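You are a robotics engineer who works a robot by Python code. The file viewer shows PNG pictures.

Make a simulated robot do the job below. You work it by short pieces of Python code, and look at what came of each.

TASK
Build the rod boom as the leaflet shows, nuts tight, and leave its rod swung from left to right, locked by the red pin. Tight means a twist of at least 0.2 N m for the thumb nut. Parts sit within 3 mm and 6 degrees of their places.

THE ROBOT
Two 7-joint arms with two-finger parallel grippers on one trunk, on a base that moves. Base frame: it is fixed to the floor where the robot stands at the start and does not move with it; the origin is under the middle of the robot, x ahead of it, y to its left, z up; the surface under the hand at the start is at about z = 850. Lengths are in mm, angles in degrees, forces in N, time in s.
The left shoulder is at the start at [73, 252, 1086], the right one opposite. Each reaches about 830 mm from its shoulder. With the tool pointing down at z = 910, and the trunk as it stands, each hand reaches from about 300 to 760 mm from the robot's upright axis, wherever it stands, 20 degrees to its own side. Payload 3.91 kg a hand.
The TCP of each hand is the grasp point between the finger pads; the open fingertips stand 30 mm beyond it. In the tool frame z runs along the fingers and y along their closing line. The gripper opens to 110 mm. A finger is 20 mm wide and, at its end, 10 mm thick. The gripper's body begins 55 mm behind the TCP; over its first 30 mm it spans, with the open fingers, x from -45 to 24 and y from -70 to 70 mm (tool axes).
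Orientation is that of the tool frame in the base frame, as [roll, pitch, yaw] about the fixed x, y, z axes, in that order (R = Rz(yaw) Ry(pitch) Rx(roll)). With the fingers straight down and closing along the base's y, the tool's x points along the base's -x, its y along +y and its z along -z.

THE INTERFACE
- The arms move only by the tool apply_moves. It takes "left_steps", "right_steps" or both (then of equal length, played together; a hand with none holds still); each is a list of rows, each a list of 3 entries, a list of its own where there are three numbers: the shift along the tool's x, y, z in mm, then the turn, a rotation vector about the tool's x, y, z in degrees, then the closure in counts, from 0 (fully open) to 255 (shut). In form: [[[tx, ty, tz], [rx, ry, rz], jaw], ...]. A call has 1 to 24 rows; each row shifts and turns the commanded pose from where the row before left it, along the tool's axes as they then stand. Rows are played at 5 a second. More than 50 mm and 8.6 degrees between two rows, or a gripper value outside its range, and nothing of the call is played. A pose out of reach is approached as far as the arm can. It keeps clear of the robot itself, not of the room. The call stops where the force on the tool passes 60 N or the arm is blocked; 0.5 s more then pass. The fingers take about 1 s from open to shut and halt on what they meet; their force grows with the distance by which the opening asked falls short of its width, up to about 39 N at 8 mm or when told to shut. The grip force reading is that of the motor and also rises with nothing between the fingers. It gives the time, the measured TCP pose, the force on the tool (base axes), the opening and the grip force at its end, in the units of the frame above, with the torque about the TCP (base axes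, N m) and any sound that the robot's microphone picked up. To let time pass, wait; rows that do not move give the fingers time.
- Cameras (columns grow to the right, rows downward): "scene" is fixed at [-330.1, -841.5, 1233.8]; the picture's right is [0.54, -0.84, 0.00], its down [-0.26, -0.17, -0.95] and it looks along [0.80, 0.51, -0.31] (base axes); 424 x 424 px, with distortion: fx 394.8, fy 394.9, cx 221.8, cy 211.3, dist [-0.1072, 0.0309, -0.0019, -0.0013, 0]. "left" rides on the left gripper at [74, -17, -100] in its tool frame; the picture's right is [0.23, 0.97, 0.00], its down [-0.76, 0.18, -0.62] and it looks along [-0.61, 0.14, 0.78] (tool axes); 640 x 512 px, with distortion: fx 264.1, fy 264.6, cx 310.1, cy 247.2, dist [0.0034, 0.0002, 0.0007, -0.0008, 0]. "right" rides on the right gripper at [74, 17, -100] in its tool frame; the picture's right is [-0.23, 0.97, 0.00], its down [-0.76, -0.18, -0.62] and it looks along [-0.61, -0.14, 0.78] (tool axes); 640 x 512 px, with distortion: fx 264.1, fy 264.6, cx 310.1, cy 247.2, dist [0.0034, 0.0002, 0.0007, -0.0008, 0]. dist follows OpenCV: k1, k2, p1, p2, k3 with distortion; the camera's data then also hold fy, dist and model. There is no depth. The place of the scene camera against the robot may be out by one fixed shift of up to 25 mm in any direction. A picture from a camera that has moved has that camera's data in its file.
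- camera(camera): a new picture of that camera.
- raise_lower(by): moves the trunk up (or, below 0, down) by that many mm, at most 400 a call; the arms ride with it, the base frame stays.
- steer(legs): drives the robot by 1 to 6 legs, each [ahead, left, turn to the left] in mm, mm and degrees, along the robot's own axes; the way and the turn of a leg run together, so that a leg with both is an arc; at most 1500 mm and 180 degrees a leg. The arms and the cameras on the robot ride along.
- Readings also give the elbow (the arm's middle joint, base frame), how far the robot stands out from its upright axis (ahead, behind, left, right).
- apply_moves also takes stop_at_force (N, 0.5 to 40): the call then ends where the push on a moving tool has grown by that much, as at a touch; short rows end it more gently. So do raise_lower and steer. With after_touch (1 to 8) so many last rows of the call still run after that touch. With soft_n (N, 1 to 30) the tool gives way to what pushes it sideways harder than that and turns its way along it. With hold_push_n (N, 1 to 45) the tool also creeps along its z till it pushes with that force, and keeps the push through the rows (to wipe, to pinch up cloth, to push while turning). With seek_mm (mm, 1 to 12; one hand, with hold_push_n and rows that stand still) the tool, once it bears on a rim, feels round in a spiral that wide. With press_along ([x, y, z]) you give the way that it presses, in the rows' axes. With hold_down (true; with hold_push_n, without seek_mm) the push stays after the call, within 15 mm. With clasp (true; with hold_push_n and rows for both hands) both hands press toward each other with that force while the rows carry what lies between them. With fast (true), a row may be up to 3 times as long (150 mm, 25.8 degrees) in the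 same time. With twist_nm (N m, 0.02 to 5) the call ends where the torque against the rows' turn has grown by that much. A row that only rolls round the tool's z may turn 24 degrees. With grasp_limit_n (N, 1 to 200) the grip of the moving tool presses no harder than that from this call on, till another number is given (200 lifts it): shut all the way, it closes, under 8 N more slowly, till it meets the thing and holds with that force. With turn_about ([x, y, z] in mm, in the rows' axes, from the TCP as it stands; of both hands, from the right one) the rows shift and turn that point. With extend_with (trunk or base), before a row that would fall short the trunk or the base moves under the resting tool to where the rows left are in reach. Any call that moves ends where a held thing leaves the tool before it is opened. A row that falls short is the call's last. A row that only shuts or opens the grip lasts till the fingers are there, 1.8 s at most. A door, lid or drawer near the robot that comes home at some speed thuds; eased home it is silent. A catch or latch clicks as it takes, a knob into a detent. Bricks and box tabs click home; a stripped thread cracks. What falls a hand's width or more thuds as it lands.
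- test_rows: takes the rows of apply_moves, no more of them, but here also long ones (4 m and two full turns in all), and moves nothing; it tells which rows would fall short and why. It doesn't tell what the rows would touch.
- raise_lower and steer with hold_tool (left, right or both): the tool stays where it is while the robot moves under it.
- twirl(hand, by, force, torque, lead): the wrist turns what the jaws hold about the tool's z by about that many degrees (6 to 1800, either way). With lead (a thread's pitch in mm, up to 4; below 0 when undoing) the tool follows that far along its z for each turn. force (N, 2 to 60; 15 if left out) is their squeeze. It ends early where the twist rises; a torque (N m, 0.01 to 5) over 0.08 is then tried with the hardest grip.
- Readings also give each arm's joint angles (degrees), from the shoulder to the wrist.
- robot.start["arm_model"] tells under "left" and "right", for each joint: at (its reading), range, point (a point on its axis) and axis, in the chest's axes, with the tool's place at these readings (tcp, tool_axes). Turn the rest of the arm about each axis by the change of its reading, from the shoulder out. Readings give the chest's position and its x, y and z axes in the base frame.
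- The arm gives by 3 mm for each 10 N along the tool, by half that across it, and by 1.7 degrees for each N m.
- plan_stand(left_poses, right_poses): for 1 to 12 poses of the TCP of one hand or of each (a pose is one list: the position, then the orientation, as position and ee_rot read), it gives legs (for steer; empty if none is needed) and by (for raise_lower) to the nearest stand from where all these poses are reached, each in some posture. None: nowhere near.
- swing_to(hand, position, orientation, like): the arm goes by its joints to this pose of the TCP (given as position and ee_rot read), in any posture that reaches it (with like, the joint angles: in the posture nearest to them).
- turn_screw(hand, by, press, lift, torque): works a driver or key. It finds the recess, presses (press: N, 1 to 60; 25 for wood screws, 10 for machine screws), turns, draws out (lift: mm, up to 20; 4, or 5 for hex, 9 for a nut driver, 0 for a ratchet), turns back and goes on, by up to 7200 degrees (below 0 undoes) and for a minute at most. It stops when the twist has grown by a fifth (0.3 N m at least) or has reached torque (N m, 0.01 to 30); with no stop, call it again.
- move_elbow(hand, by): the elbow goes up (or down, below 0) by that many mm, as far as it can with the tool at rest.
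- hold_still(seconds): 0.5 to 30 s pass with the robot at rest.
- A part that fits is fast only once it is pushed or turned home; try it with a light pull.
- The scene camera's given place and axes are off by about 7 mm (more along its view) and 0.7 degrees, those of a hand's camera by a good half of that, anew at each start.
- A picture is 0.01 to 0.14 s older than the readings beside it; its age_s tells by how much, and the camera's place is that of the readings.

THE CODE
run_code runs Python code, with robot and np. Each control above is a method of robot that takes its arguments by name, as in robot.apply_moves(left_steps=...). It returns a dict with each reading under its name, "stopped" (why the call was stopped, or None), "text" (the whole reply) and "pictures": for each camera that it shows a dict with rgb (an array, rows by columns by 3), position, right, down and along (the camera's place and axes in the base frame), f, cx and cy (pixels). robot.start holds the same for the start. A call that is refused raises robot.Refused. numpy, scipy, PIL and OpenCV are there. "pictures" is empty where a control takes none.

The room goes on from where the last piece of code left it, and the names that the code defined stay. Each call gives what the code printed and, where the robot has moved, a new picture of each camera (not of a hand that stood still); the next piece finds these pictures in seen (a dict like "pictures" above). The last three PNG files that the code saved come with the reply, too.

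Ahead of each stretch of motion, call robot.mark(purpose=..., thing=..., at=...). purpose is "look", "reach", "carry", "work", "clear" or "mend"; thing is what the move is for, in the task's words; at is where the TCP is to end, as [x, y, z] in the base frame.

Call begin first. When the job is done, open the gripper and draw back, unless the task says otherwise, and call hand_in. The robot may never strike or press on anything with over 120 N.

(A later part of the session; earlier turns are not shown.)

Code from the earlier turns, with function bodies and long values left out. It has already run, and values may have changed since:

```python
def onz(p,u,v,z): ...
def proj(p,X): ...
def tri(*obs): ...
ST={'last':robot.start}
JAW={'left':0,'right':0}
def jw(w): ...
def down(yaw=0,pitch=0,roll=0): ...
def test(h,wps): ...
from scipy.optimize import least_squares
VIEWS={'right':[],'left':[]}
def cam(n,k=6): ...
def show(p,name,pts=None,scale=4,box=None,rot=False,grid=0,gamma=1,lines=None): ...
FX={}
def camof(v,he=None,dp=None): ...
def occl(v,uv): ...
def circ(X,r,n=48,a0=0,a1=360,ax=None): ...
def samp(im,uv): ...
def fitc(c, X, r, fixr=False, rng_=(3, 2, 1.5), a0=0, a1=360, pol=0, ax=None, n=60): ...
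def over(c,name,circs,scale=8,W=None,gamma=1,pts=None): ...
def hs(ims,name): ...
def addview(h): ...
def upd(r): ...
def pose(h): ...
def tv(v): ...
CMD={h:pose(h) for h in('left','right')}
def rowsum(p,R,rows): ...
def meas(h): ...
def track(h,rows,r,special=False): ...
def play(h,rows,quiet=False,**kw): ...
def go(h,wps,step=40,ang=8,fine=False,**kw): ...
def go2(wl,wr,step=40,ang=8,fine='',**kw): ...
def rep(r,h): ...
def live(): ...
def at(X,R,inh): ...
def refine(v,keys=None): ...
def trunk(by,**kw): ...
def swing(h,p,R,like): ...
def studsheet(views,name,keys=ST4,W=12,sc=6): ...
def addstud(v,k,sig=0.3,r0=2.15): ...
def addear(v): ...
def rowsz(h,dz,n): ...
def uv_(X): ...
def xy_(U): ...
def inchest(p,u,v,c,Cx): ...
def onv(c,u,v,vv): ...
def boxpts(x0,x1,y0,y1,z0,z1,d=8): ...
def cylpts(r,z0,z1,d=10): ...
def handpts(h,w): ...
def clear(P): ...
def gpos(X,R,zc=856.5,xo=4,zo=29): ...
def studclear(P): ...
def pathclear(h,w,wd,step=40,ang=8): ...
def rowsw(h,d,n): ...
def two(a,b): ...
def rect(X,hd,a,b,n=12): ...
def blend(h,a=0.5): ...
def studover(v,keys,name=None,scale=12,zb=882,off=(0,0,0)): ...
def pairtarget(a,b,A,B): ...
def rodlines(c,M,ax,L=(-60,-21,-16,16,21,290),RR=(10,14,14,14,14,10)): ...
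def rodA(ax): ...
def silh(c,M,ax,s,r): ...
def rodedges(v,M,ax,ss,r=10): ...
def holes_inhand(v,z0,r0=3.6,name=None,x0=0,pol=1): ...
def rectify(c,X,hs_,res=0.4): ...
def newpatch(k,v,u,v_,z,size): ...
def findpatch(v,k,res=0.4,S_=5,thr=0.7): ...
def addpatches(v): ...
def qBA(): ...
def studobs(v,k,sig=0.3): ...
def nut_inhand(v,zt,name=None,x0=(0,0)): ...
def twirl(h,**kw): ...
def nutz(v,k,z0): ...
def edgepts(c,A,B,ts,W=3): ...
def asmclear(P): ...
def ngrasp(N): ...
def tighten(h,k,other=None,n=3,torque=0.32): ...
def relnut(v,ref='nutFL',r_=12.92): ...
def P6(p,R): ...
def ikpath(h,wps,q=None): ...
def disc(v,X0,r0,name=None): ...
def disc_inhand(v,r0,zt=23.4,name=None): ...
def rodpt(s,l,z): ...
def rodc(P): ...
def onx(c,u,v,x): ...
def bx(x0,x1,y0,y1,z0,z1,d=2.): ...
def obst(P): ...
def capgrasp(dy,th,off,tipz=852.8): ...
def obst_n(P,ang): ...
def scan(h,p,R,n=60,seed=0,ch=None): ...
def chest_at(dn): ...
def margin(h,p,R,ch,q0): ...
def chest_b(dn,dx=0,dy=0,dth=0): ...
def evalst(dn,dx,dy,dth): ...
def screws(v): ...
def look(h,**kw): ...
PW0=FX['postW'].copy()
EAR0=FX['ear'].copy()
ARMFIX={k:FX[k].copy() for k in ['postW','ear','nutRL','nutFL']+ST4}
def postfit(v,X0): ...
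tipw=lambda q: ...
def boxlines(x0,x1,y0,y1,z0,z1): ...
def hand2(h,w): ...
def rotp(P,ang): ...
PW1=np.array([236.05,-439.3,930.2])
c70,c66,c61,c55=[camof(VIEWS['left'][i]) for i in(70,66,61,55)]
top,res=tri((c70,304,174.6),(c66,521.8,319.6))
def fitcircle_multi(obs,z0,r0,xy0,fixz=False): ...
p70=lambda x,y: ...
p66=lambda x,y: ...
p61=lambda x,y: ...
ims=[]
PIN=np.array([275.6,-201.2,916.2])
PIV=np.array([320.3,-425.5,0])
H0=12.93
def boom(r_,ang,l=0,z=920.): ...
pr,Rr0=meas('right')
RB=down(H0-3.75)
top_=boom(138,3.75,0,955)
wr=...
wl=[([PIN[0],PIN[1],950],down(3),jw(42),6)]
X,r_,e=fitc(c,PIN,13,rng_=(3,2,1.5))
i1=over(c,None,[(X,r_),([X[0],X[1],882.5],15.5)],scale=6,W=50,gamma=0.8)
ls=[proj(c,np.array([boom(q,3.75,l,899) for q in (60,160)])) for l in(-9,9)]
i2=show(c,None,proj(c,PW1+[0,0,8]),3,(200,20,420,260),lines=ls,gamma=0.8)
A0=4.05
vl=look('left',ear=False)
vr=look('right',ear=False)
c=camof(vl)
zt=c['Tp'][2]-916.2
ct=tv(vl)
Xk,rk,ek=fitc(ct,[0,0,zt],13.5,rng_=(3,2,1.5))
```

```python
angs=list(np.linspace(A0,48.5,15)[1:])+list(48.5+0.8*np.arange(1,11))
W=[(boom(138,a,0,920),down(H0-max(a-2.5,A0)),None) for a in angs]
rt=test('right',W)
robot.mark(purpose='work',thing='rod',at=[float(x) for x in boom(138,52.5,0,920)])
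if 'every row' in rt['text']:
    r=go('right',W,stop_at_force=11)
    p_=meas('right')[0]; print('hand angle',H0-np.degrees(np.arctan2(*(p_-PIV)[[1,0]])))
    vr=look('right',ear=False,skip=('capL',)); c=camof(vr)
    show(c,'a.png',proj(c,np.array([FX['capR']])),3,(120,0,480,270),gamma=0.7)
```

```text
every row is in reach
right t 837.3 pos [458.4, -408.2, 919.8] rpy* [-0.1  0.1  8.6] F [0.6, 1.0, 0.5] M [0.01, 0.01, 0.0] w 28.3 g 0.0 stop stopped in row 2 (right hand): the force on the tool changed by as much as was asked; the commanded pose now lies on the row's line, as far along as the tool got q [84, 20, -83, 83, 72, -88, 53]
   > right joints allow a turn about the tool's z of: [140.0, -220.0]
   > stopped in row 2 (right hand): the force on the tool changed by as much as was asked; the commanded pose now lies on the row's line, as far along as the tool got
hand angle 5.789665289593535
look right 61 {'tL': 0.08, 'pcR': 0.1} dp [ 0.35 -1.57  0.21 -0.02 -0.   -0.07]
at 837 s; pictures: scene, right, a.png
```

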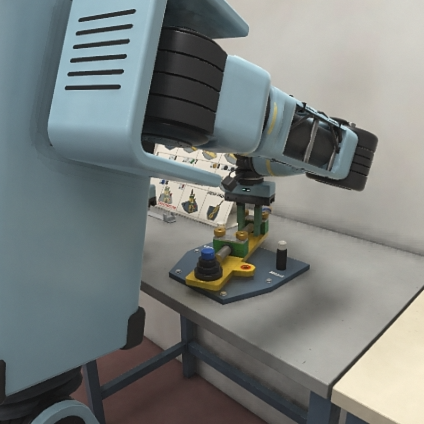

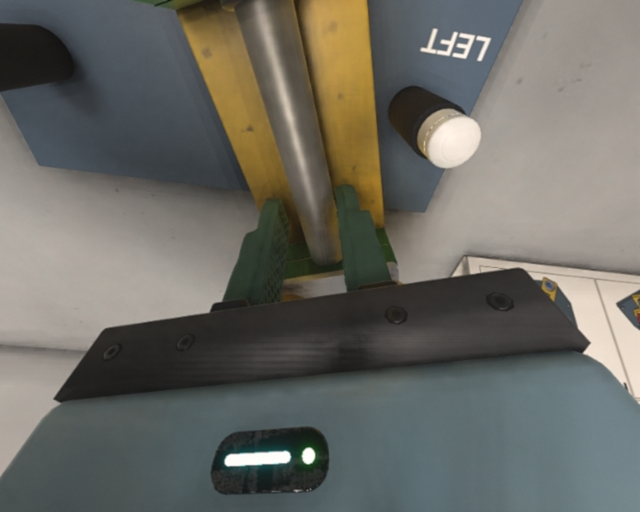

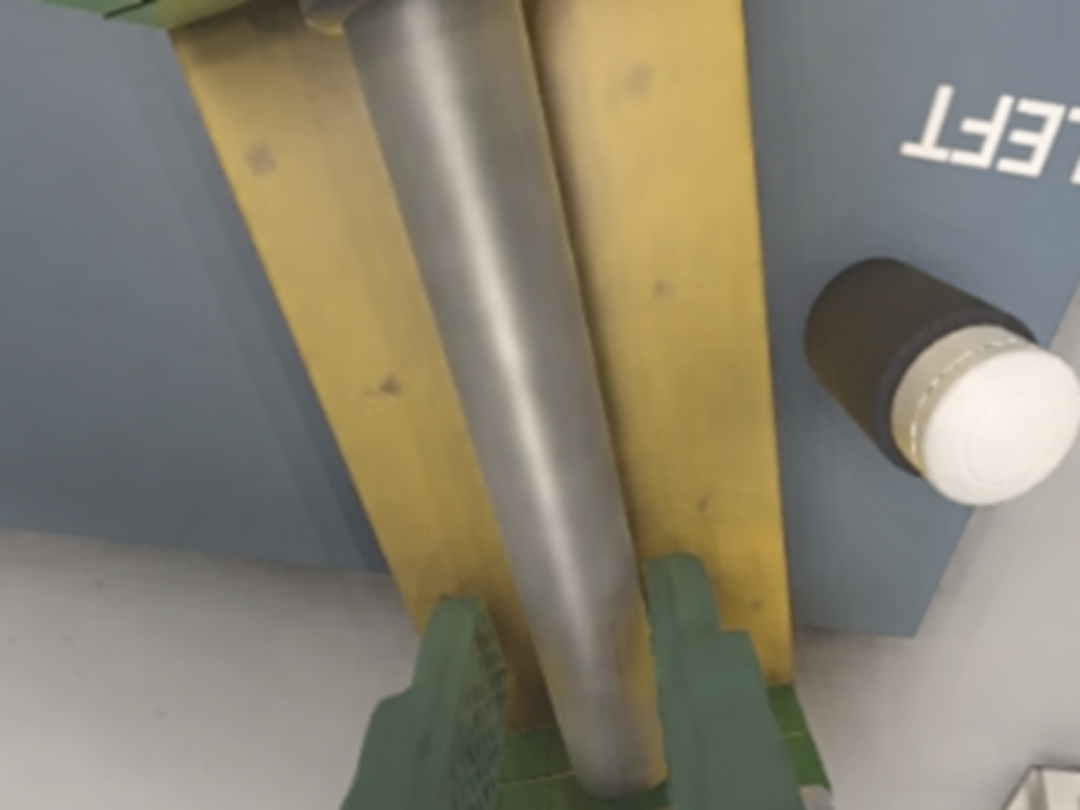

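```python
a_=6.0; angs=[]
for da in [0.5,0.8,1.4,2.2]+[3.0]*11+[2.2,1.4,0.9]: a_+=da; angs.append(a_)
print(angs[-1])
W=[(boom(138,a,0,920),down(H0-max(a-2.3,A0)),None) for a in angs]
r=go('right',W,stop_at_force=22)
p_=meas('right')[0]; print('hand angle',H0-np.degrees(np.arctan2(*(p_-PIV)[[1,0]])))
vr=look('right',ear=False,skip=('capL',)); c=camof(vr)
show(c,'a.png',proj(c,np.array([FX['capR']])),3,(120,0,480,270),gamma=0.7)
```

```text
48.4
right t 842.4 pos [432.0, -505.2, 919.7] rpy* [  0.    0.  -33.4] F [3.2, 4.3, -10.9] M [0.11, -0.26, -0.09] w 28.1 g 0.2 stop None q [79, 36, -78, 96, 70, -90, 91]
   > right joints allow a turn about the tool's z of: [100.0, -260.0]
hand angle 48.43855421967081
look right 62 {'tR': 0.12, 'sp2': 0.02, 'cR': 0.03, 'capR': 1.52} dp [ 0.98  0.2   0.3  -0.    0.04 -0.01]
at 843 s; pictures: scene, right, a.png
```

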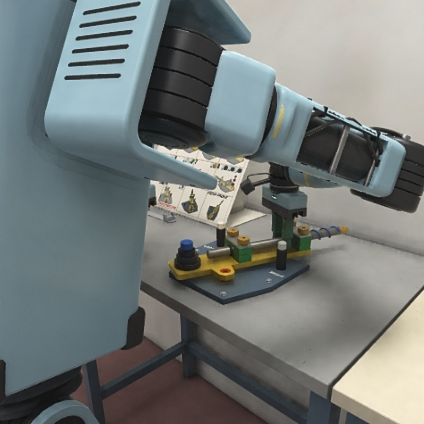

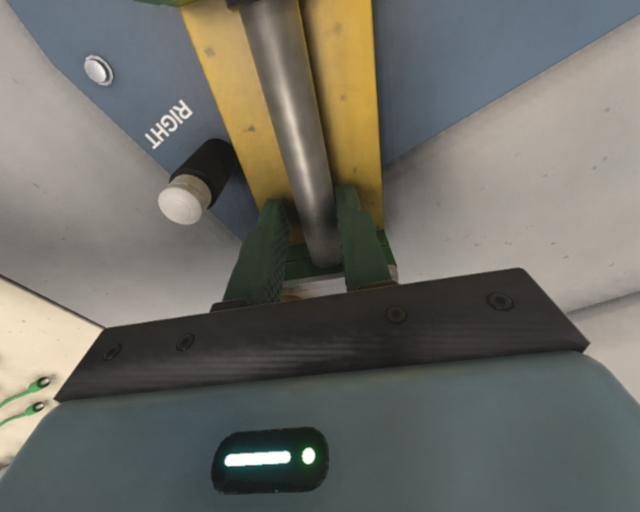

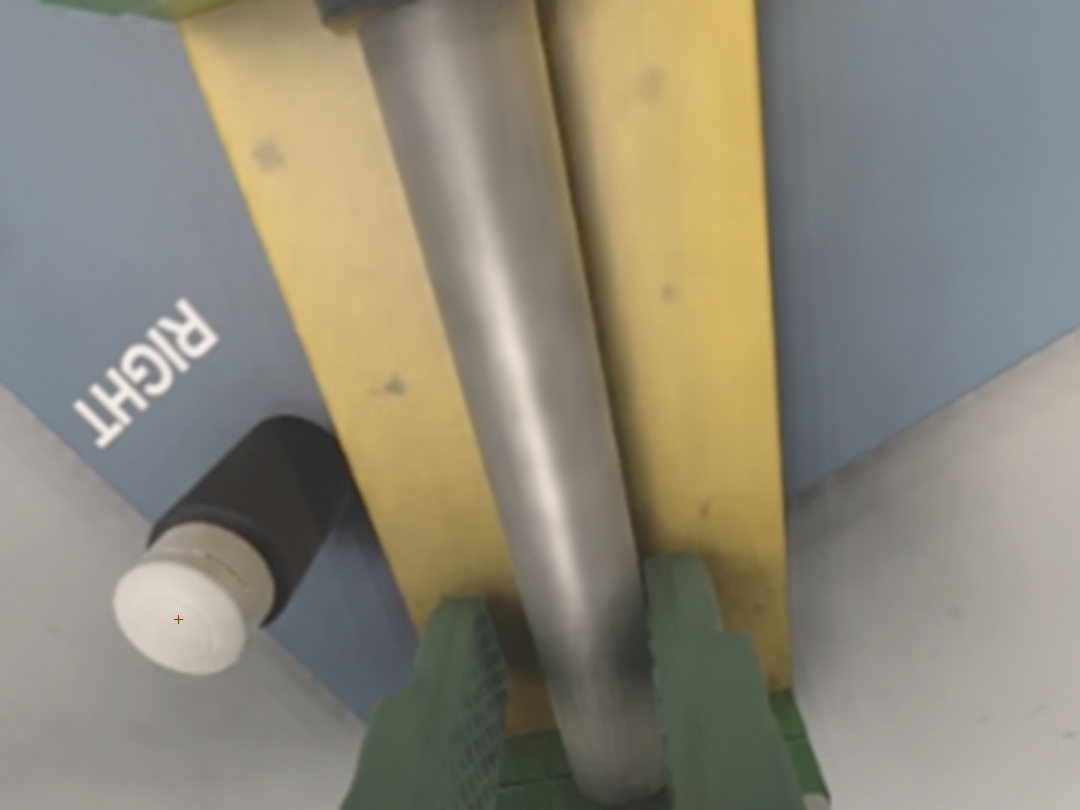

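```python
r=upd(robot.hold_still(seconds=0.6)); print(r['right_mean force'],r['right_position'],r['right_moment'],CMD['right'][0])
def boomang(v):
    c=camof(v); im=c['rgb'].astype(np.float32); best=[]
    # left edge of the yellow arm
    for hw in (35,):
        for a in np.arange(0,52,0.05):
            P=lambda dl:proj(c,np.array([boom(q,a,hw+dl,883) for q in np.arange(70,125,3)]))
            A,B=samp(im,P(-0.6)),samp(im,P(0.6)); best.append((((A[:,0]-A[:,2])-(B[:,0]-B[:,2])).mean(),a))
    l=max(best)[1]; best=[]
    for a in np.arange(0,52,0.05):
        P=lambda dl:proj(c,np.array([boom(q,a,-35-dl,883) for q in np.arange(70,100,3)]))
        A,B=samp(im,P(-0.6)),samp(im,P(0.6)); best.append((((A[:,0]-A[:,2])-(B[:,0]-B[:,2])).mean(),a))
    return l,max(best)[1]
for i in (59,60,61,62): print(i,boomang(VIEWS['right'][i]))
```

```text
[0.01, -0.02, -0.26] [431.7, -505.6, 920.2] [0.02, 0.0, -0.01] [ 432.48 -505.46  919.91]
59 (np.float64(3.1), np.float64(4.65))
60 (np.float64(3.1), np.float64(4.6000000000000005))
61 (np.float64(3.4000000000000004), np.float64(4.8500000000000005))
62 (np.float64(45.75), np.float64(47.25))
at 843 s; pictures: scene
```

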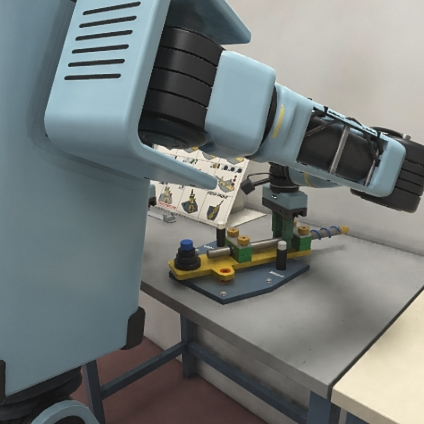

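```python
angs=48.6+0.45*np.arange(1,14)
W=[(boom(138,a,0,920),down(H0-min(a-2.1,49.8)),None) for a in angs]
r=go('right',W,stop_at_force=13)
p_=meas('right')[0]; print('hand angle',H0-np.degrees(np.arctan2(*(p_-PIV)[[1,0]])))
vr=look('right',ear=False,skip=('capL','capR')); c=camof(vr); print(boomang(vr))
show(c,'a.png',proj(c,np.array([FX['capR']])),3,(120,0,480,270),gamma=0.7)
```

```text
right t 845.6 pos [427.2, -510.1, 918.7] rpy* [  0.2   0.  -36.9] F [-0.2, -0.4, -0.6] M [0.0, 0.0, 0.02] w 28.0 g 0.1 stop stopped in row 9 (right hand): the force on the tool changed by as much as was asked; the commanded pose now lies on the row's line, as far along as the tool got q [78, 38, -77, 98, 70, -90, 95]
   > right joints allow a turn about the tool's z of: [80.0, -270.0]
   > heard: click
   > stopped in row 9 (right hand): the force on the tool changed by as much as was asked; the commanded pose now lies on the row's line, as far along as the tool got
hand angle 51.28787430283832
look right 63 {'tR': 0.08, 'sp1': 0.1, 'sp2': 0.14, 'cR': 0.12} dp [ 1.02  0.74  0.24  0.01 -0.02 -0.05]
(np.float64(49.150000000000006), np.float64(50.5))
at 846 s; pictures: scene, right, a.png
```

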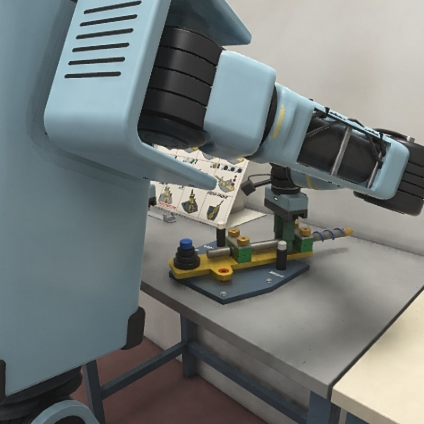

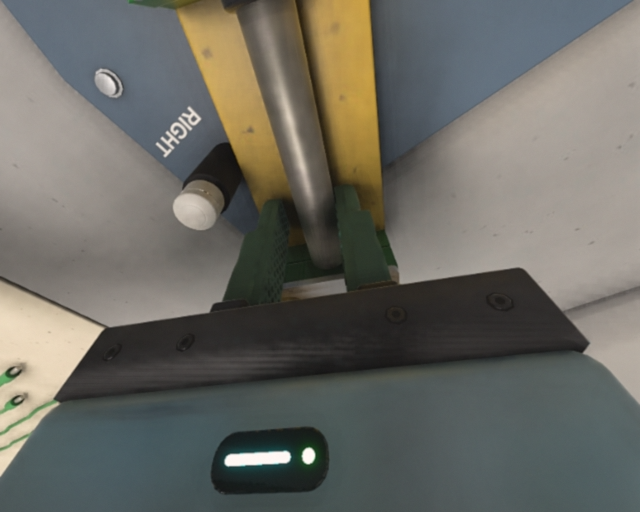

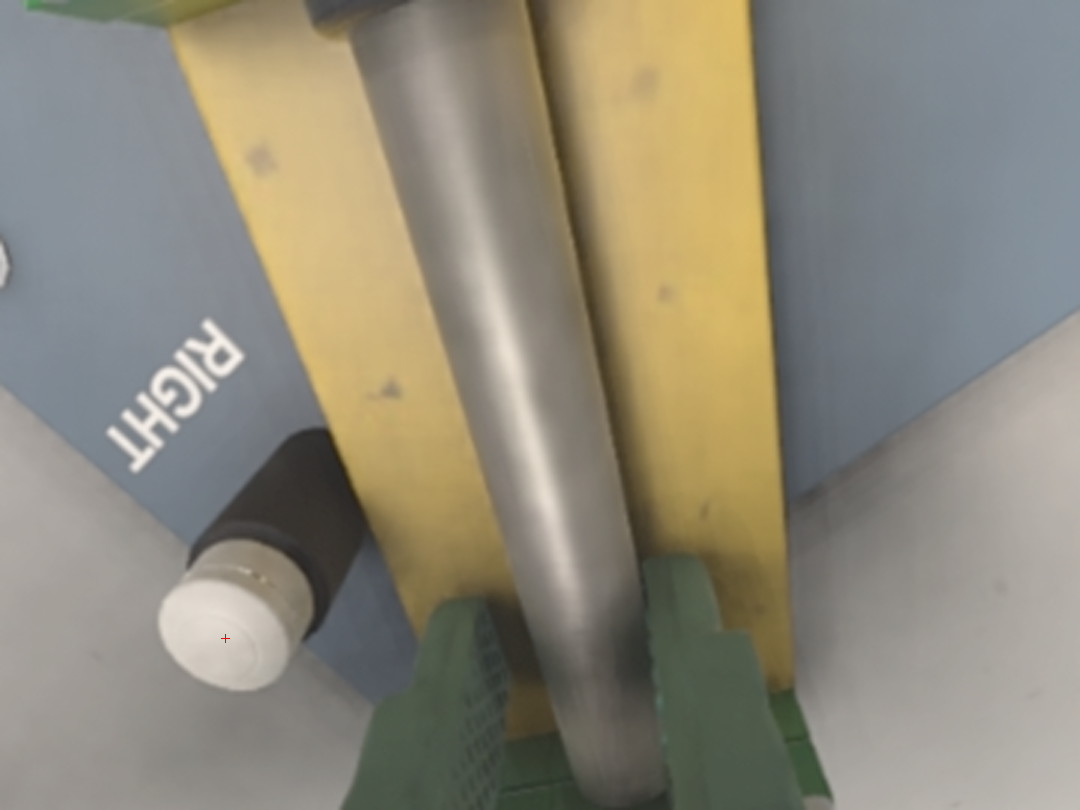

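```python
ANG=49.8; pr,Rr0=meas('right'); pl,Rl0=CMD['left']
EAR1=rotp(EAR0,ANG); PW2=rotp(PW0,ANG); print('ear',EAR1,'post',PW2)
robot.mark(purpose='carry',thing='red pin',at=[float(EAR1[0]),float(EAR1[1]),927.])
wr=[(boom(138,ANG+0.3,0,924),Rr0,jw(30),4),(boom(138,ANG,0,950),Rr0,jw(32),14),(boom(138,ANG+1,0,990),Rr0,jw(40),25),([440,-640,1020],down(-20),jw(60),30)]
wl=[(pl+[0,0,6],Rl0,None,3),(pl+[0,0,38],Rl0,None,8),(pl+[0,0,52],Rl0,None,14)]
r=go2(wl,wr)
vl=look('left',ear=False); vr=look('right',ear=False,skip=('capL','capR'))
ct=tv(vl); Xk2,rk2,ek=fitc(ct,Xk,13.2,rng_=(2,1.5)); print(Xk,Xk2,rk2,ek)
over(ct,'a.png',[(Xk2,rk2),(Xk2+[0,0,33.7],9.5),(Xk2+[0,0,63.7],5)],scale=8,W=56,gamma=0.8)
```

```text
ear [ 267.18 -455.72  883.13] post [ 251.99 -374.48  930.21]
left t 848.3 pos [274.5, -200.5, 977.9] rpy* [0.1 0.  3.2] F [-0.8, -0.2, -0.7] M [0.05, 0.02, -0.03] w 25.4 g 36.9 stop None q [90, 38, -89, 130, -103, 91, -84]
   > left joints allow a turn about the tool's z of: [90.0, -260.0]
right t 848.3 pos [438.5, -643.0, 1020.9] rpy* [  0.2   0.  -20.5] F [-0.1, 1.0, 1.0] M [0.02, 0.04, 0.01] w 60.2 g 0.0 stop None q [86, 54, -70, 99, 81, -97, 63]
   > right joints allow a turn about the tool's z of: [110.0, -230.0]
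look left 73 {'tL': 0.03, 'cL': 0.09} dp [-0.34  0.06 -0.26  0.    0.01 -0.01]
look right 64 {'pcR': 0.24, 'sp1': 0.16, 'sp2': 0.08} dp [-0.54  0.47 -0.01  0.01  0.   -0.1 ]
[-0.6   0.27  9.88] [-0.75  0.27  9.88] 13.000986097256552 0.03169254560281213
at 848 s; pictures: scene, right, left, a.png
```

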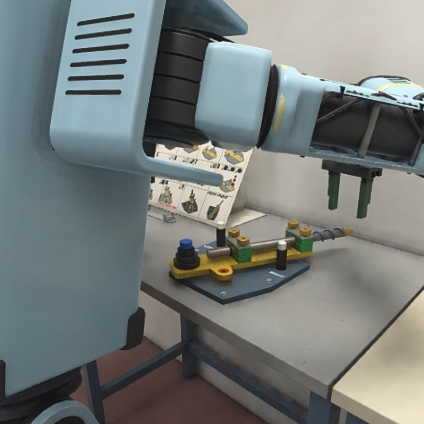

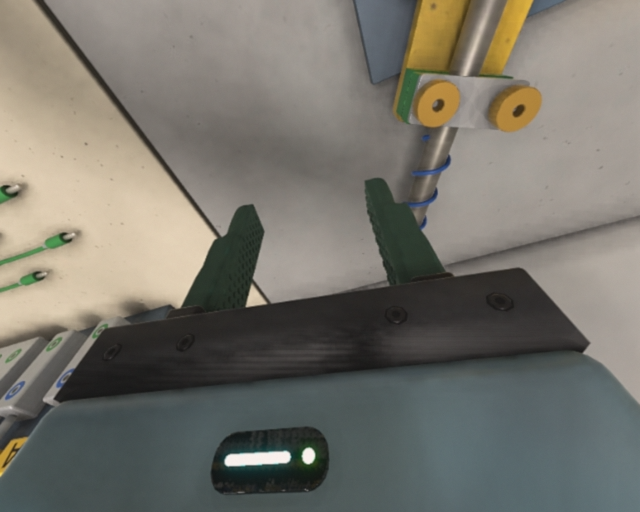

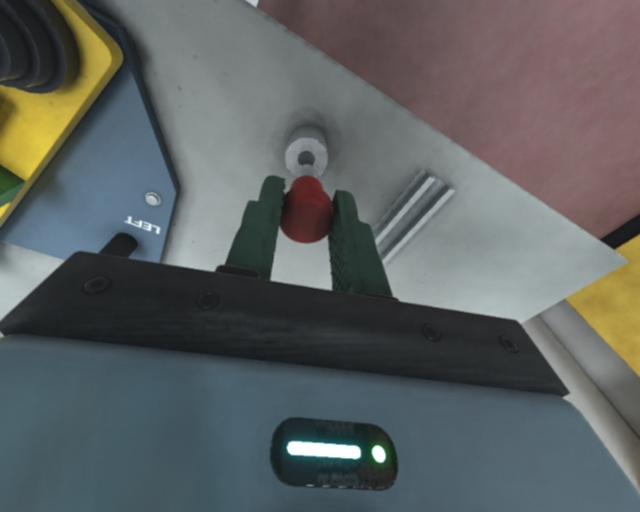

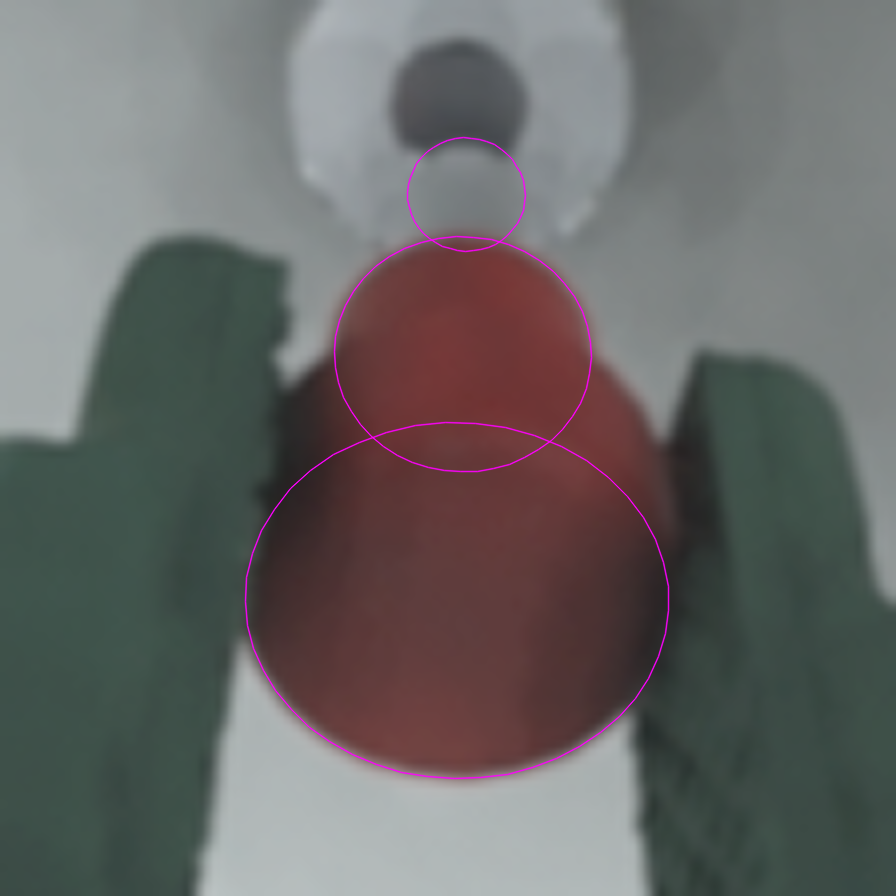

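```python
inP=np.array([-0.7,0.2,72.5]); RP=down(3)
hov=at(EAR1+[0,0,20],RP,inP)
W=[([282,-250,1008],RP,None),([290,-380,1016],RP,None),(hov+[4,14,28],RP,None),(hov,RP,None,16)]
rt=test('left',W)
if 'every row' in rt['text']:
    r=go('left',W)
    vl=look('left',ear=False,skip=('capL','capR')); c=camof(vl)
    Xe,re_,ee=fitc(c,EAR1,10.85,rng_=(4,2.5,1.5),a0=60,a1=300); Xb_,rb_,eb_=fitc(c,Xe,5.5,rng_=(2,1.5),a0=70,a1=290,pol=1)
    print('ring',Xe,re_,ee,'bore',Xb_,rb_,eb_,'tip',c['Tp']+c['TR']@inP)
    tipw_=c['Tp']+c['TR']@inP
    hs([over(c,None,[(Xe,re_),(Xb_,rb_),(tipw_,5)],scale=12,W=32,gamma=0.8),show(c,None,None,12,(274,126,338,190),gamma=0.7)],'a.png')
```

```text
every row is in reach
left t 850.9 pos [267.4, -457.0, 975.0] rpy* [ 0.1 -0.1  3.1] F [-0.1, 0.0, -0.2] M [-0.02, 0.05, -0.02] w 25.4 g 36.9 stop None q [91, -8, -91, 93, -102, 92, -75]
   > left joints allow a turn about the tool's z of: [90.0, -250.0]
look left 74 {'tR': 0.08, 'cL': 0.18, 'cR': 0.09} dp [-0.27  0.01  0.07  0.02  0.   -0.02]
ring [ 267.26 -455.26  883.13] 10.693653343680538 0.0024881426165307796 bore [ 267.04 -455.38  883.13] 4.945371920727713 0.06714561227509108 tip [ 268.72 -456.51  902.45]
at 851 s; pictures: scene, left, a.png
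```

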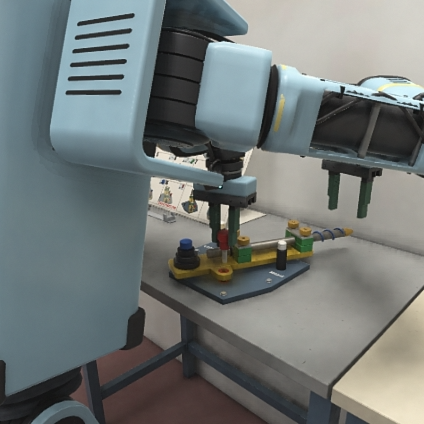

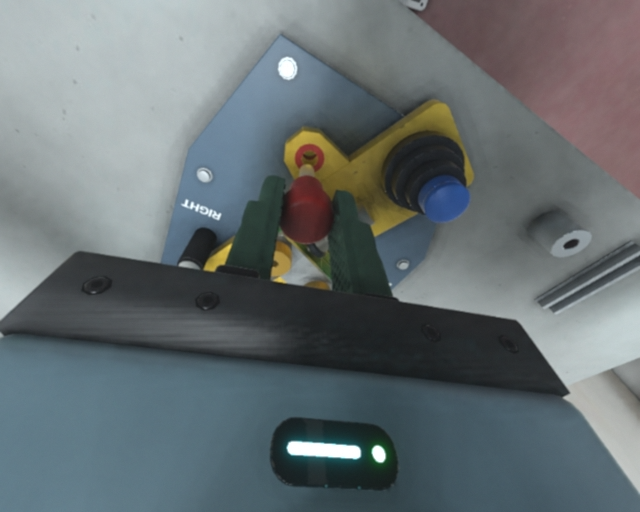

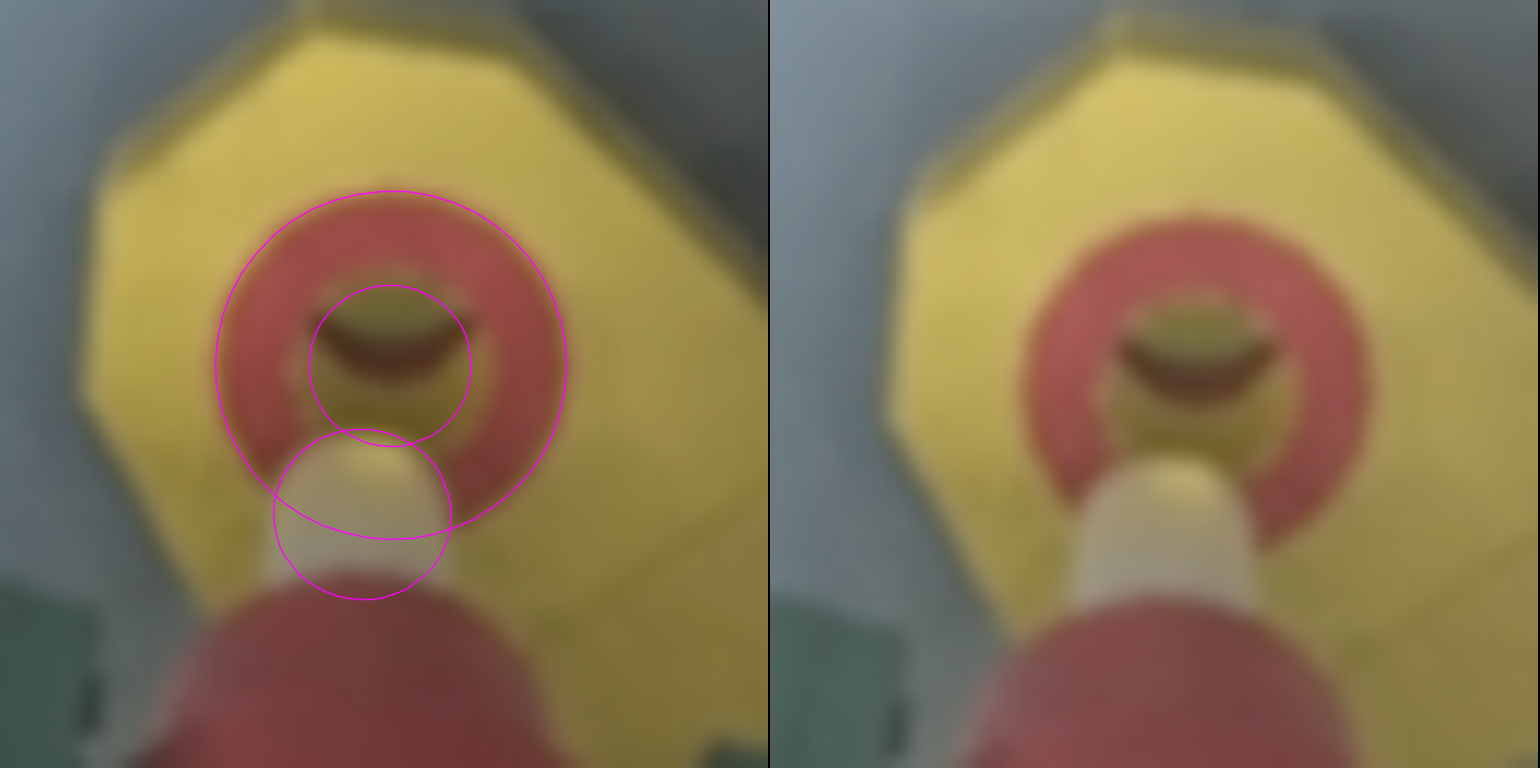

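```python
E=(Xe+Xb_)/2; d=np.r_[(E-tipw_)[:2]*0.75,0]; print(d)
r=play('left',rowsw('left',d+[0,0,-15],2))
vl=look('left',ear=False,skip=('capL','capR')); c=camof(vl); tipw_=c['Tp']+c['TR']@inP
Xe2,re_,ee=fitc(c,E,10.7,fixr=True,rng_=(2.5,1.5),a0=60,a1=300); print('ring',Xe2,ee,'tip',tipw_)
d=np.r_[(Xe2-tipw_)[:2]*0.6,0]; print(d)
if np.linalg.norm(d)<1.6:
    r=play('left',rowsw('left',d+[0,0,-3],1)+rowsw('left',[0,0,-36],15),stop_at_force=8)
    vl=look('left',ear=False,skip=('capL','capR')); c=camof(vl); print('tip',c['Tp']+c['TR']@inP,'neck foot',c['Tp']+c['TR']@(Xk2+[0,0,33.7]))
show(c,'a.png',None,8,(256,140,356,250),gamma=0.7)
```

```text
[-1.18  0.89  0.  ]
left t 851.5 pos [264.2, -455.6, 960.2] rpy* [0.1 0.  3.1] F [-0.1, 1.3, -0.1] M [-0.01, 0.02, -0.01] w 25.4 g 37.3 stop None q [90, -8, -93, 93, -104, 90, -75]
   > left joints allow a turn about the tool's z of: [100.0, -260.0]
look left 75 {'tR': 0.02, 'cL': 0.12, 'cR': 0.05} dp [ 0.24 -1.16  0.09 -0.01 -0.   -0.03]
ring [ 267.15 -455.18  883.13] 0.007188245841895863 tip [ 265.28 -455.42  887.2 ]
[1.12 0.14 0.  ]
left t 855.4 pos [266.8, -454.9, 925.1] rpy* [0.1 0.  3.1] F [0.0, 0.5, 0.7] M [0.02, 0.02, 0.01] w 25.4 g 36.9 stop stopped in row 16 (left hand): the force on the tool changed by as much as was asked; the commanded pose now lies on the row's line, as far along as the tool got q [87, -8, -96, 91, -106, 87, -76]
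   > left joints allow a turn about the tool's z of: [90.0, -260.0]
   > stopped in row 16 (left hand): the force on the tool changed by as much as was asked; the commanded pose now lies on the row's line, as far along as the tool got
look left 76 {'tR': 0.09, 'cR': 0.13} dp [-0.18  0.29 -0.11  0.    0.    0.01]
tip [ 268.09 -455.01  853.03] neck foot [ 268.13 -454.96  881.95]
at 855 s; pictures: scene, left, a.png
```

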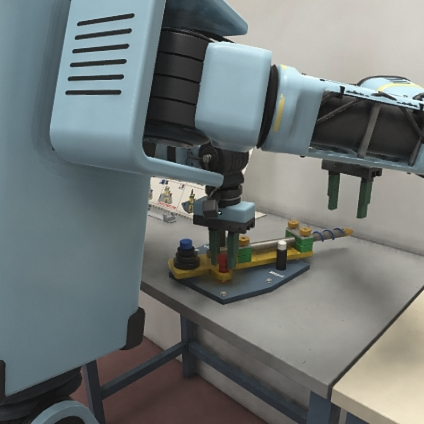

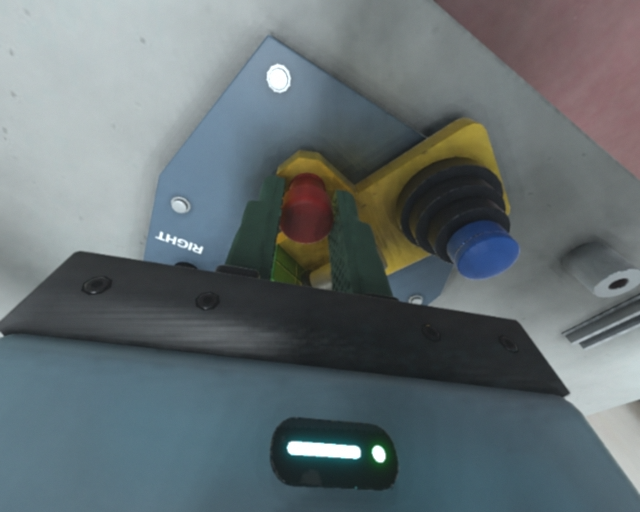

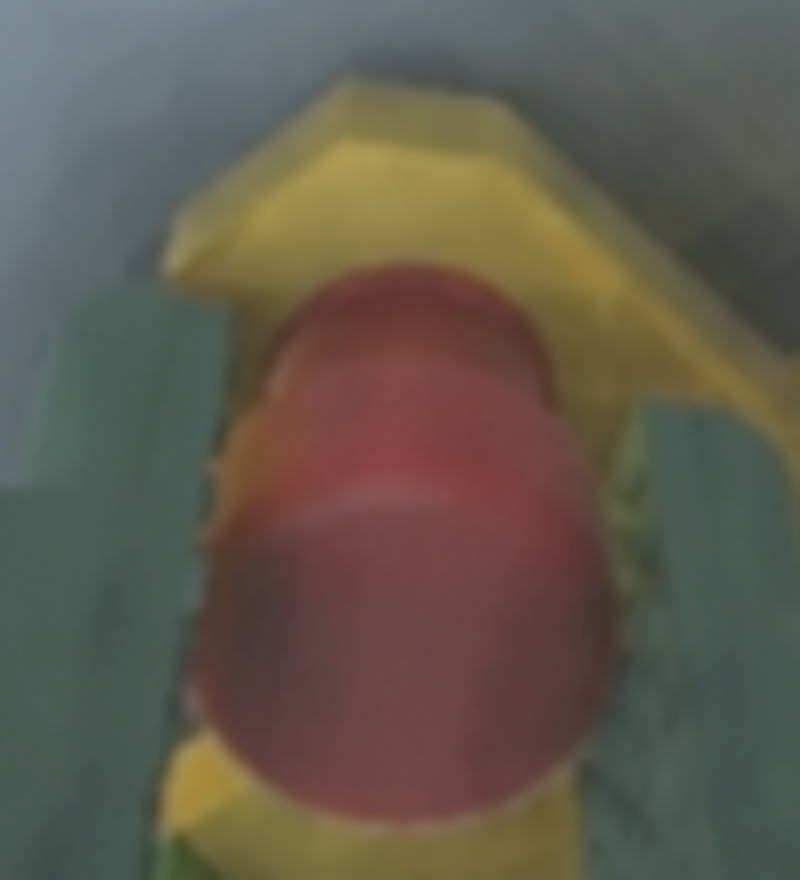

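```python
robot.mark(purpose='work',thing='red pin',at=[float(x) for x in meas('left')[0]+[0,0,-1]])
r=play('left',[[[0,0,0],[0,0,0],int(JAW['left'])]]*4,hold_push_n=16)
vl=look('left',ear=False,skip=('capL','capR')); c=camof(vl); print('neck foot',c['Tp']+c['TR']@(Xk2+[0,0,33.7]),r.get('left_mean force'))
hs([show(VIEWS['left'][76],None,None,7,(256,140,356,250),gamma=0.7),show(c,None,None,7,(256,140,356,250),gamma=0.7)],'a.png')
```

```text
left t 856.5 pos [266.8, -455.0, 925.0] rpy* [ 0.1 -0.1  3.2] F [-0.1, 2.6, 15.6] M [0.14, -0.03, 0.04] w 25.4 g 37.1 stop None q [87, -8, -96, 91, -106, 87, -76]
   > left joints allow a turn about the tool's z of: [90.0, -270.0]
look left 77 {'tR': 0.07, 'cR': 0.11} dp [-0.13  0.2  -0.04  0.    0.    0.01]
neck foot [ 268.18 -455.05  881.9 ] [-0.38, 1.83, 14.25]
at 856 s; pictures: scene, a.png
```

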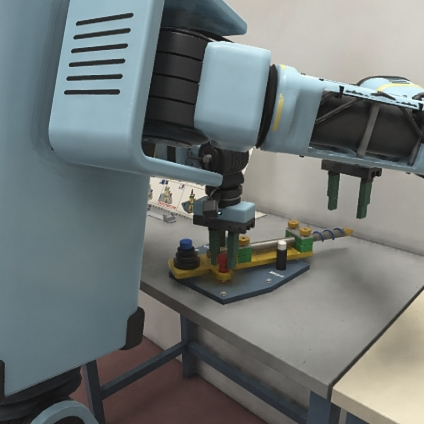

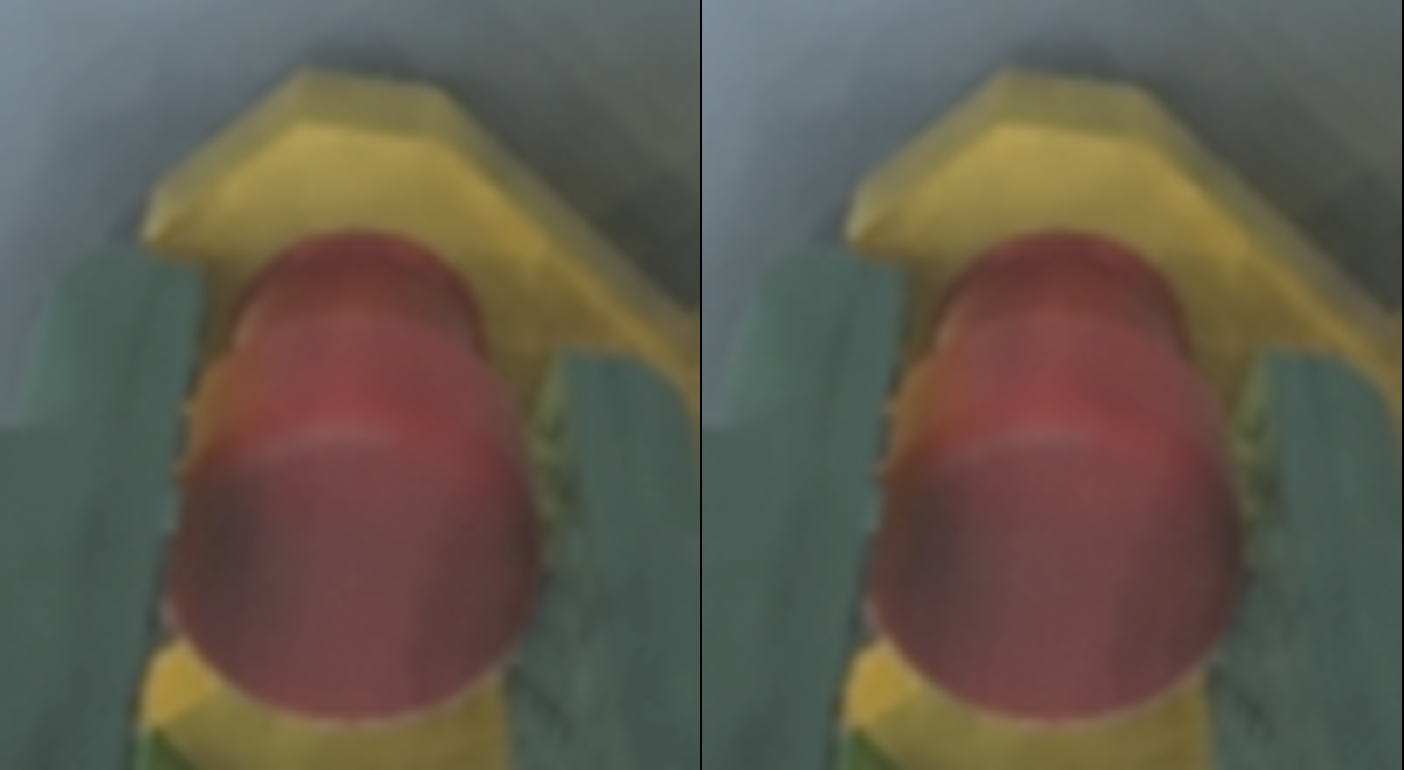

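```python
pl,Rl0=meas('left'); fin=np.array([385,-265,1070.])
robot.mark(purpose='clear',thing='red pin',at=[float(x) for x in fin])
r=play('left',[[[0,0,-4],[0,0,0],int(JAW['left'])],[[0,0,0],[0,0,0],int(jw(27))],[[0,0,0],[0,0,0],int(jw(33))],[[0,0,0],[0,0,0],int(jw(39))]],quiet=True)
CMD['left']=meas('left')
r=go('left',[(pl+[0,0,28],Rl0,jw(41),14),(pl+[2,3,75],Rl0,jw(48),25),(pl+[45,70,120],down(0),jw(65)),(fin,down(0),jw(85))])
vl=look('left',ear=False,skip=('capL','capR')); sc_=cam('scene',10)
show(vl,'a.png',None,3,(0,0,420,290),gamma=0.85)
show(sc_,'b.png',None,6,(150,195,370,315),gamma=0.7)
```

```text
left t 860.6 pos [384.4, -264.0, 1069.7] rpy* [-0.2  0.3 -0.2] F [-0.4, 0.2, -0.6] M [0.01, 0.0, -0.06] w 85.1 g 0.0 stop None q [99, 23, -81, 103, -92, 98, -100]
   > left joints allow a turn about the tool's z of: [70.0, -270.0]
look left 78 {'tL': 0.03} dp [ 0.36 -0.1   0.11 -0.   -0.01  0.  ]
at 861 s; pictures: scene, left, a.png, b.png
```

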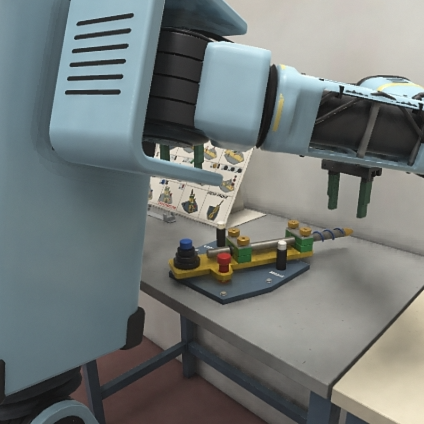

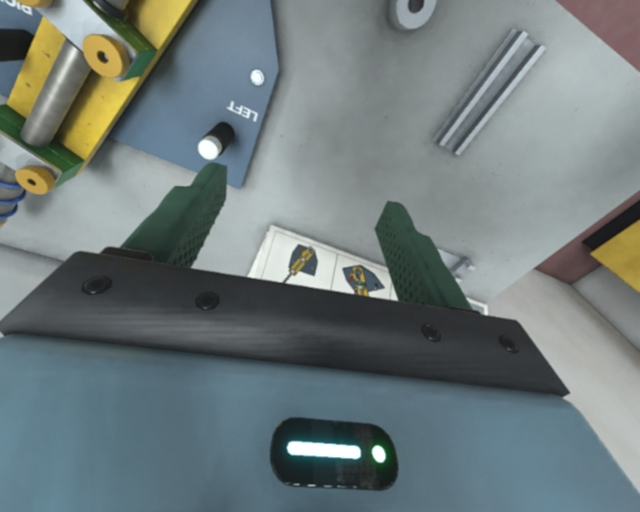

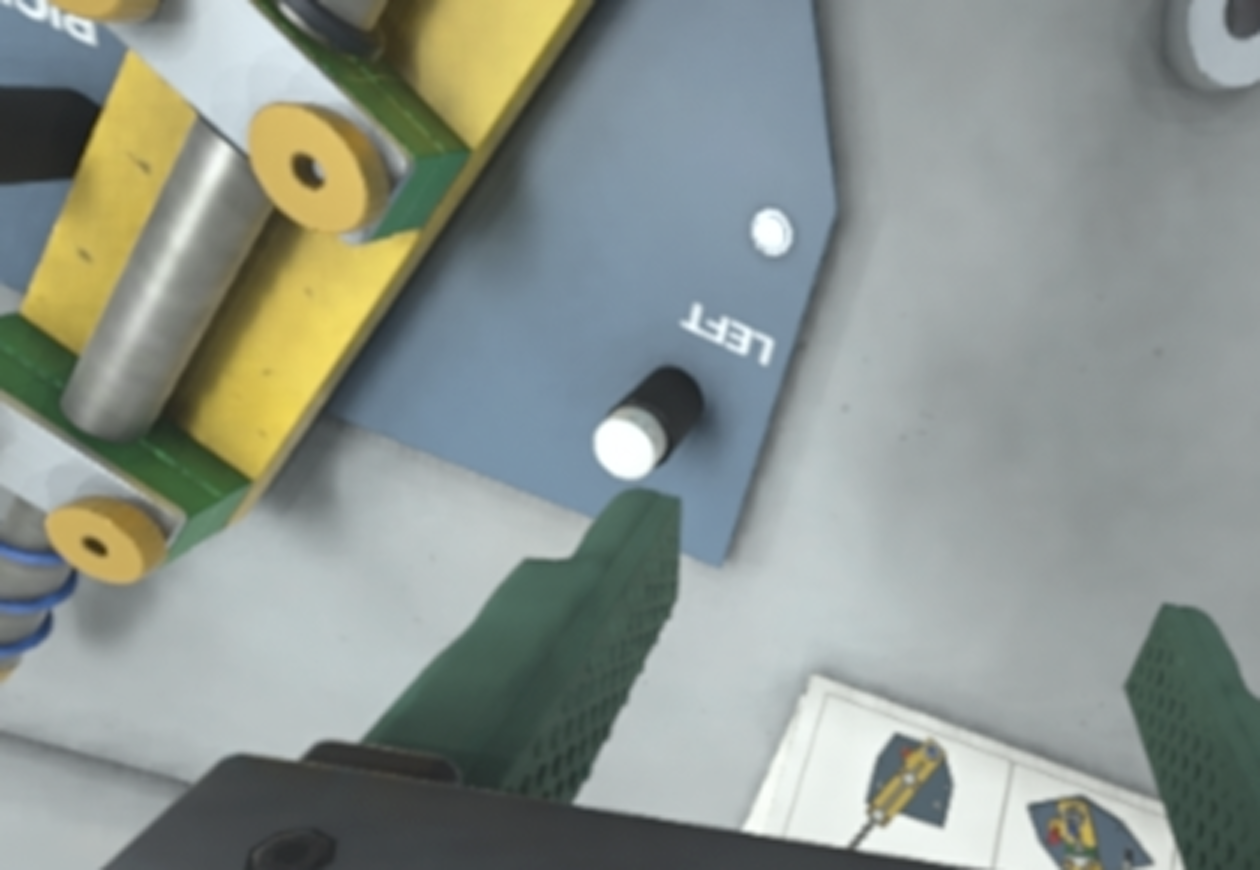

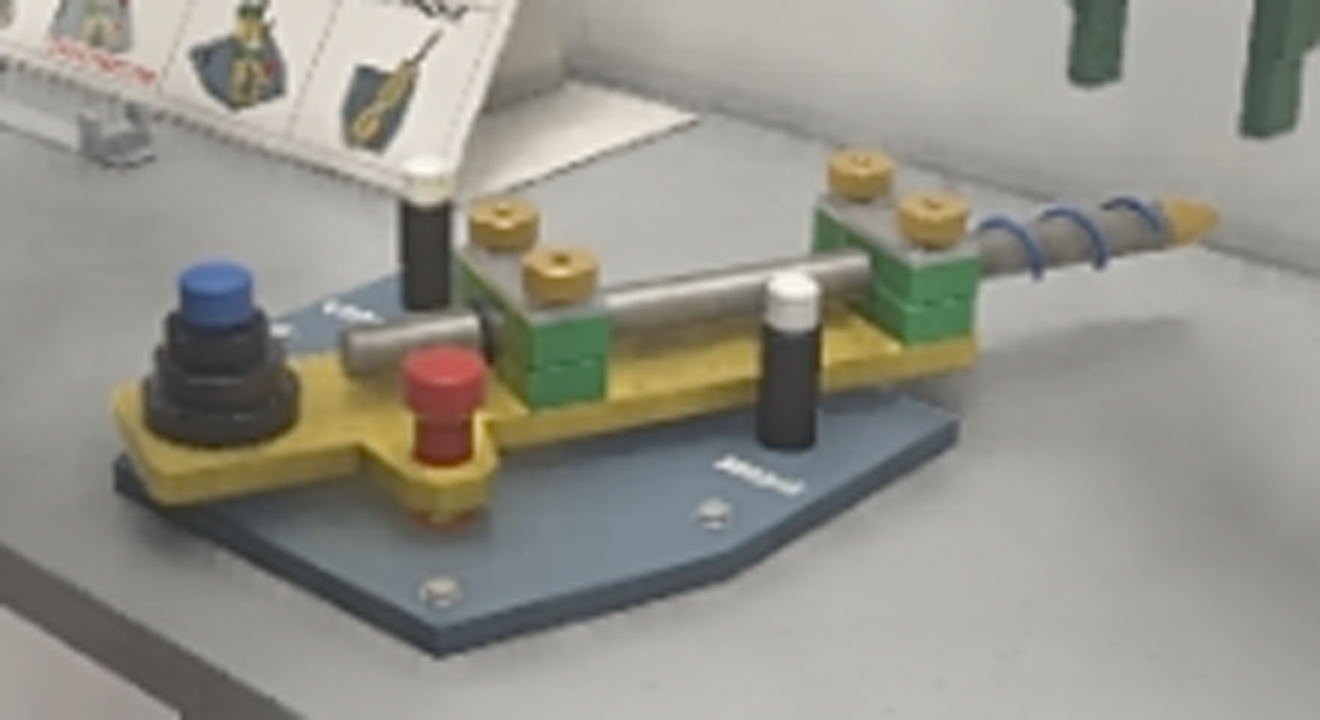

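```python
ims=[]
for i in (74,76):
    c=camof(VIEWS['left'][i]); P=PW2
    ims.append(over(c,None,[([P[0],P[1],z],r_) for z,r_ in [(883.1,28),(894.6,28),(906.1,23),(917.6,18),(923.8,13),(935.3,12.8)]],scale=6,W=70,gamma=0.6))
hs(ims,'a.png')
c=camof(VIEWS['left'][78]); X,r_,e=fitc(c,[275.9,-201.3,882.5],15.5,rng_=(3,2,1.5),a0=-100,a1=100); print('holder',X,r_)
for k in ('nutRL','nutFL'):
    X,r_,e=fitc(c,rotp(ARMFIX[k],ANG),13,rng_=(3,2,1.5)); print(k,X-rotp(ARMFIX[k],ANG),r_)
print(ST['last']['left_grip_width'],ST['last']['right_grip_width'],ST['last']['left_position'],ST['last']['right_position'])
```

```text
holder [ 276.32 -200.76  882.5 ] 15.698007022482905
nutRL [-0.15  0.28  0.  ] 12.776032912850107
nutFL [-0.34  0.03  0.  ] 12.873649703153092
85.1 60.2 [384.4, -264.0, 1069.7] [440.5, -642.3, 1021.1]
at 861 s; pictures: a.png
```

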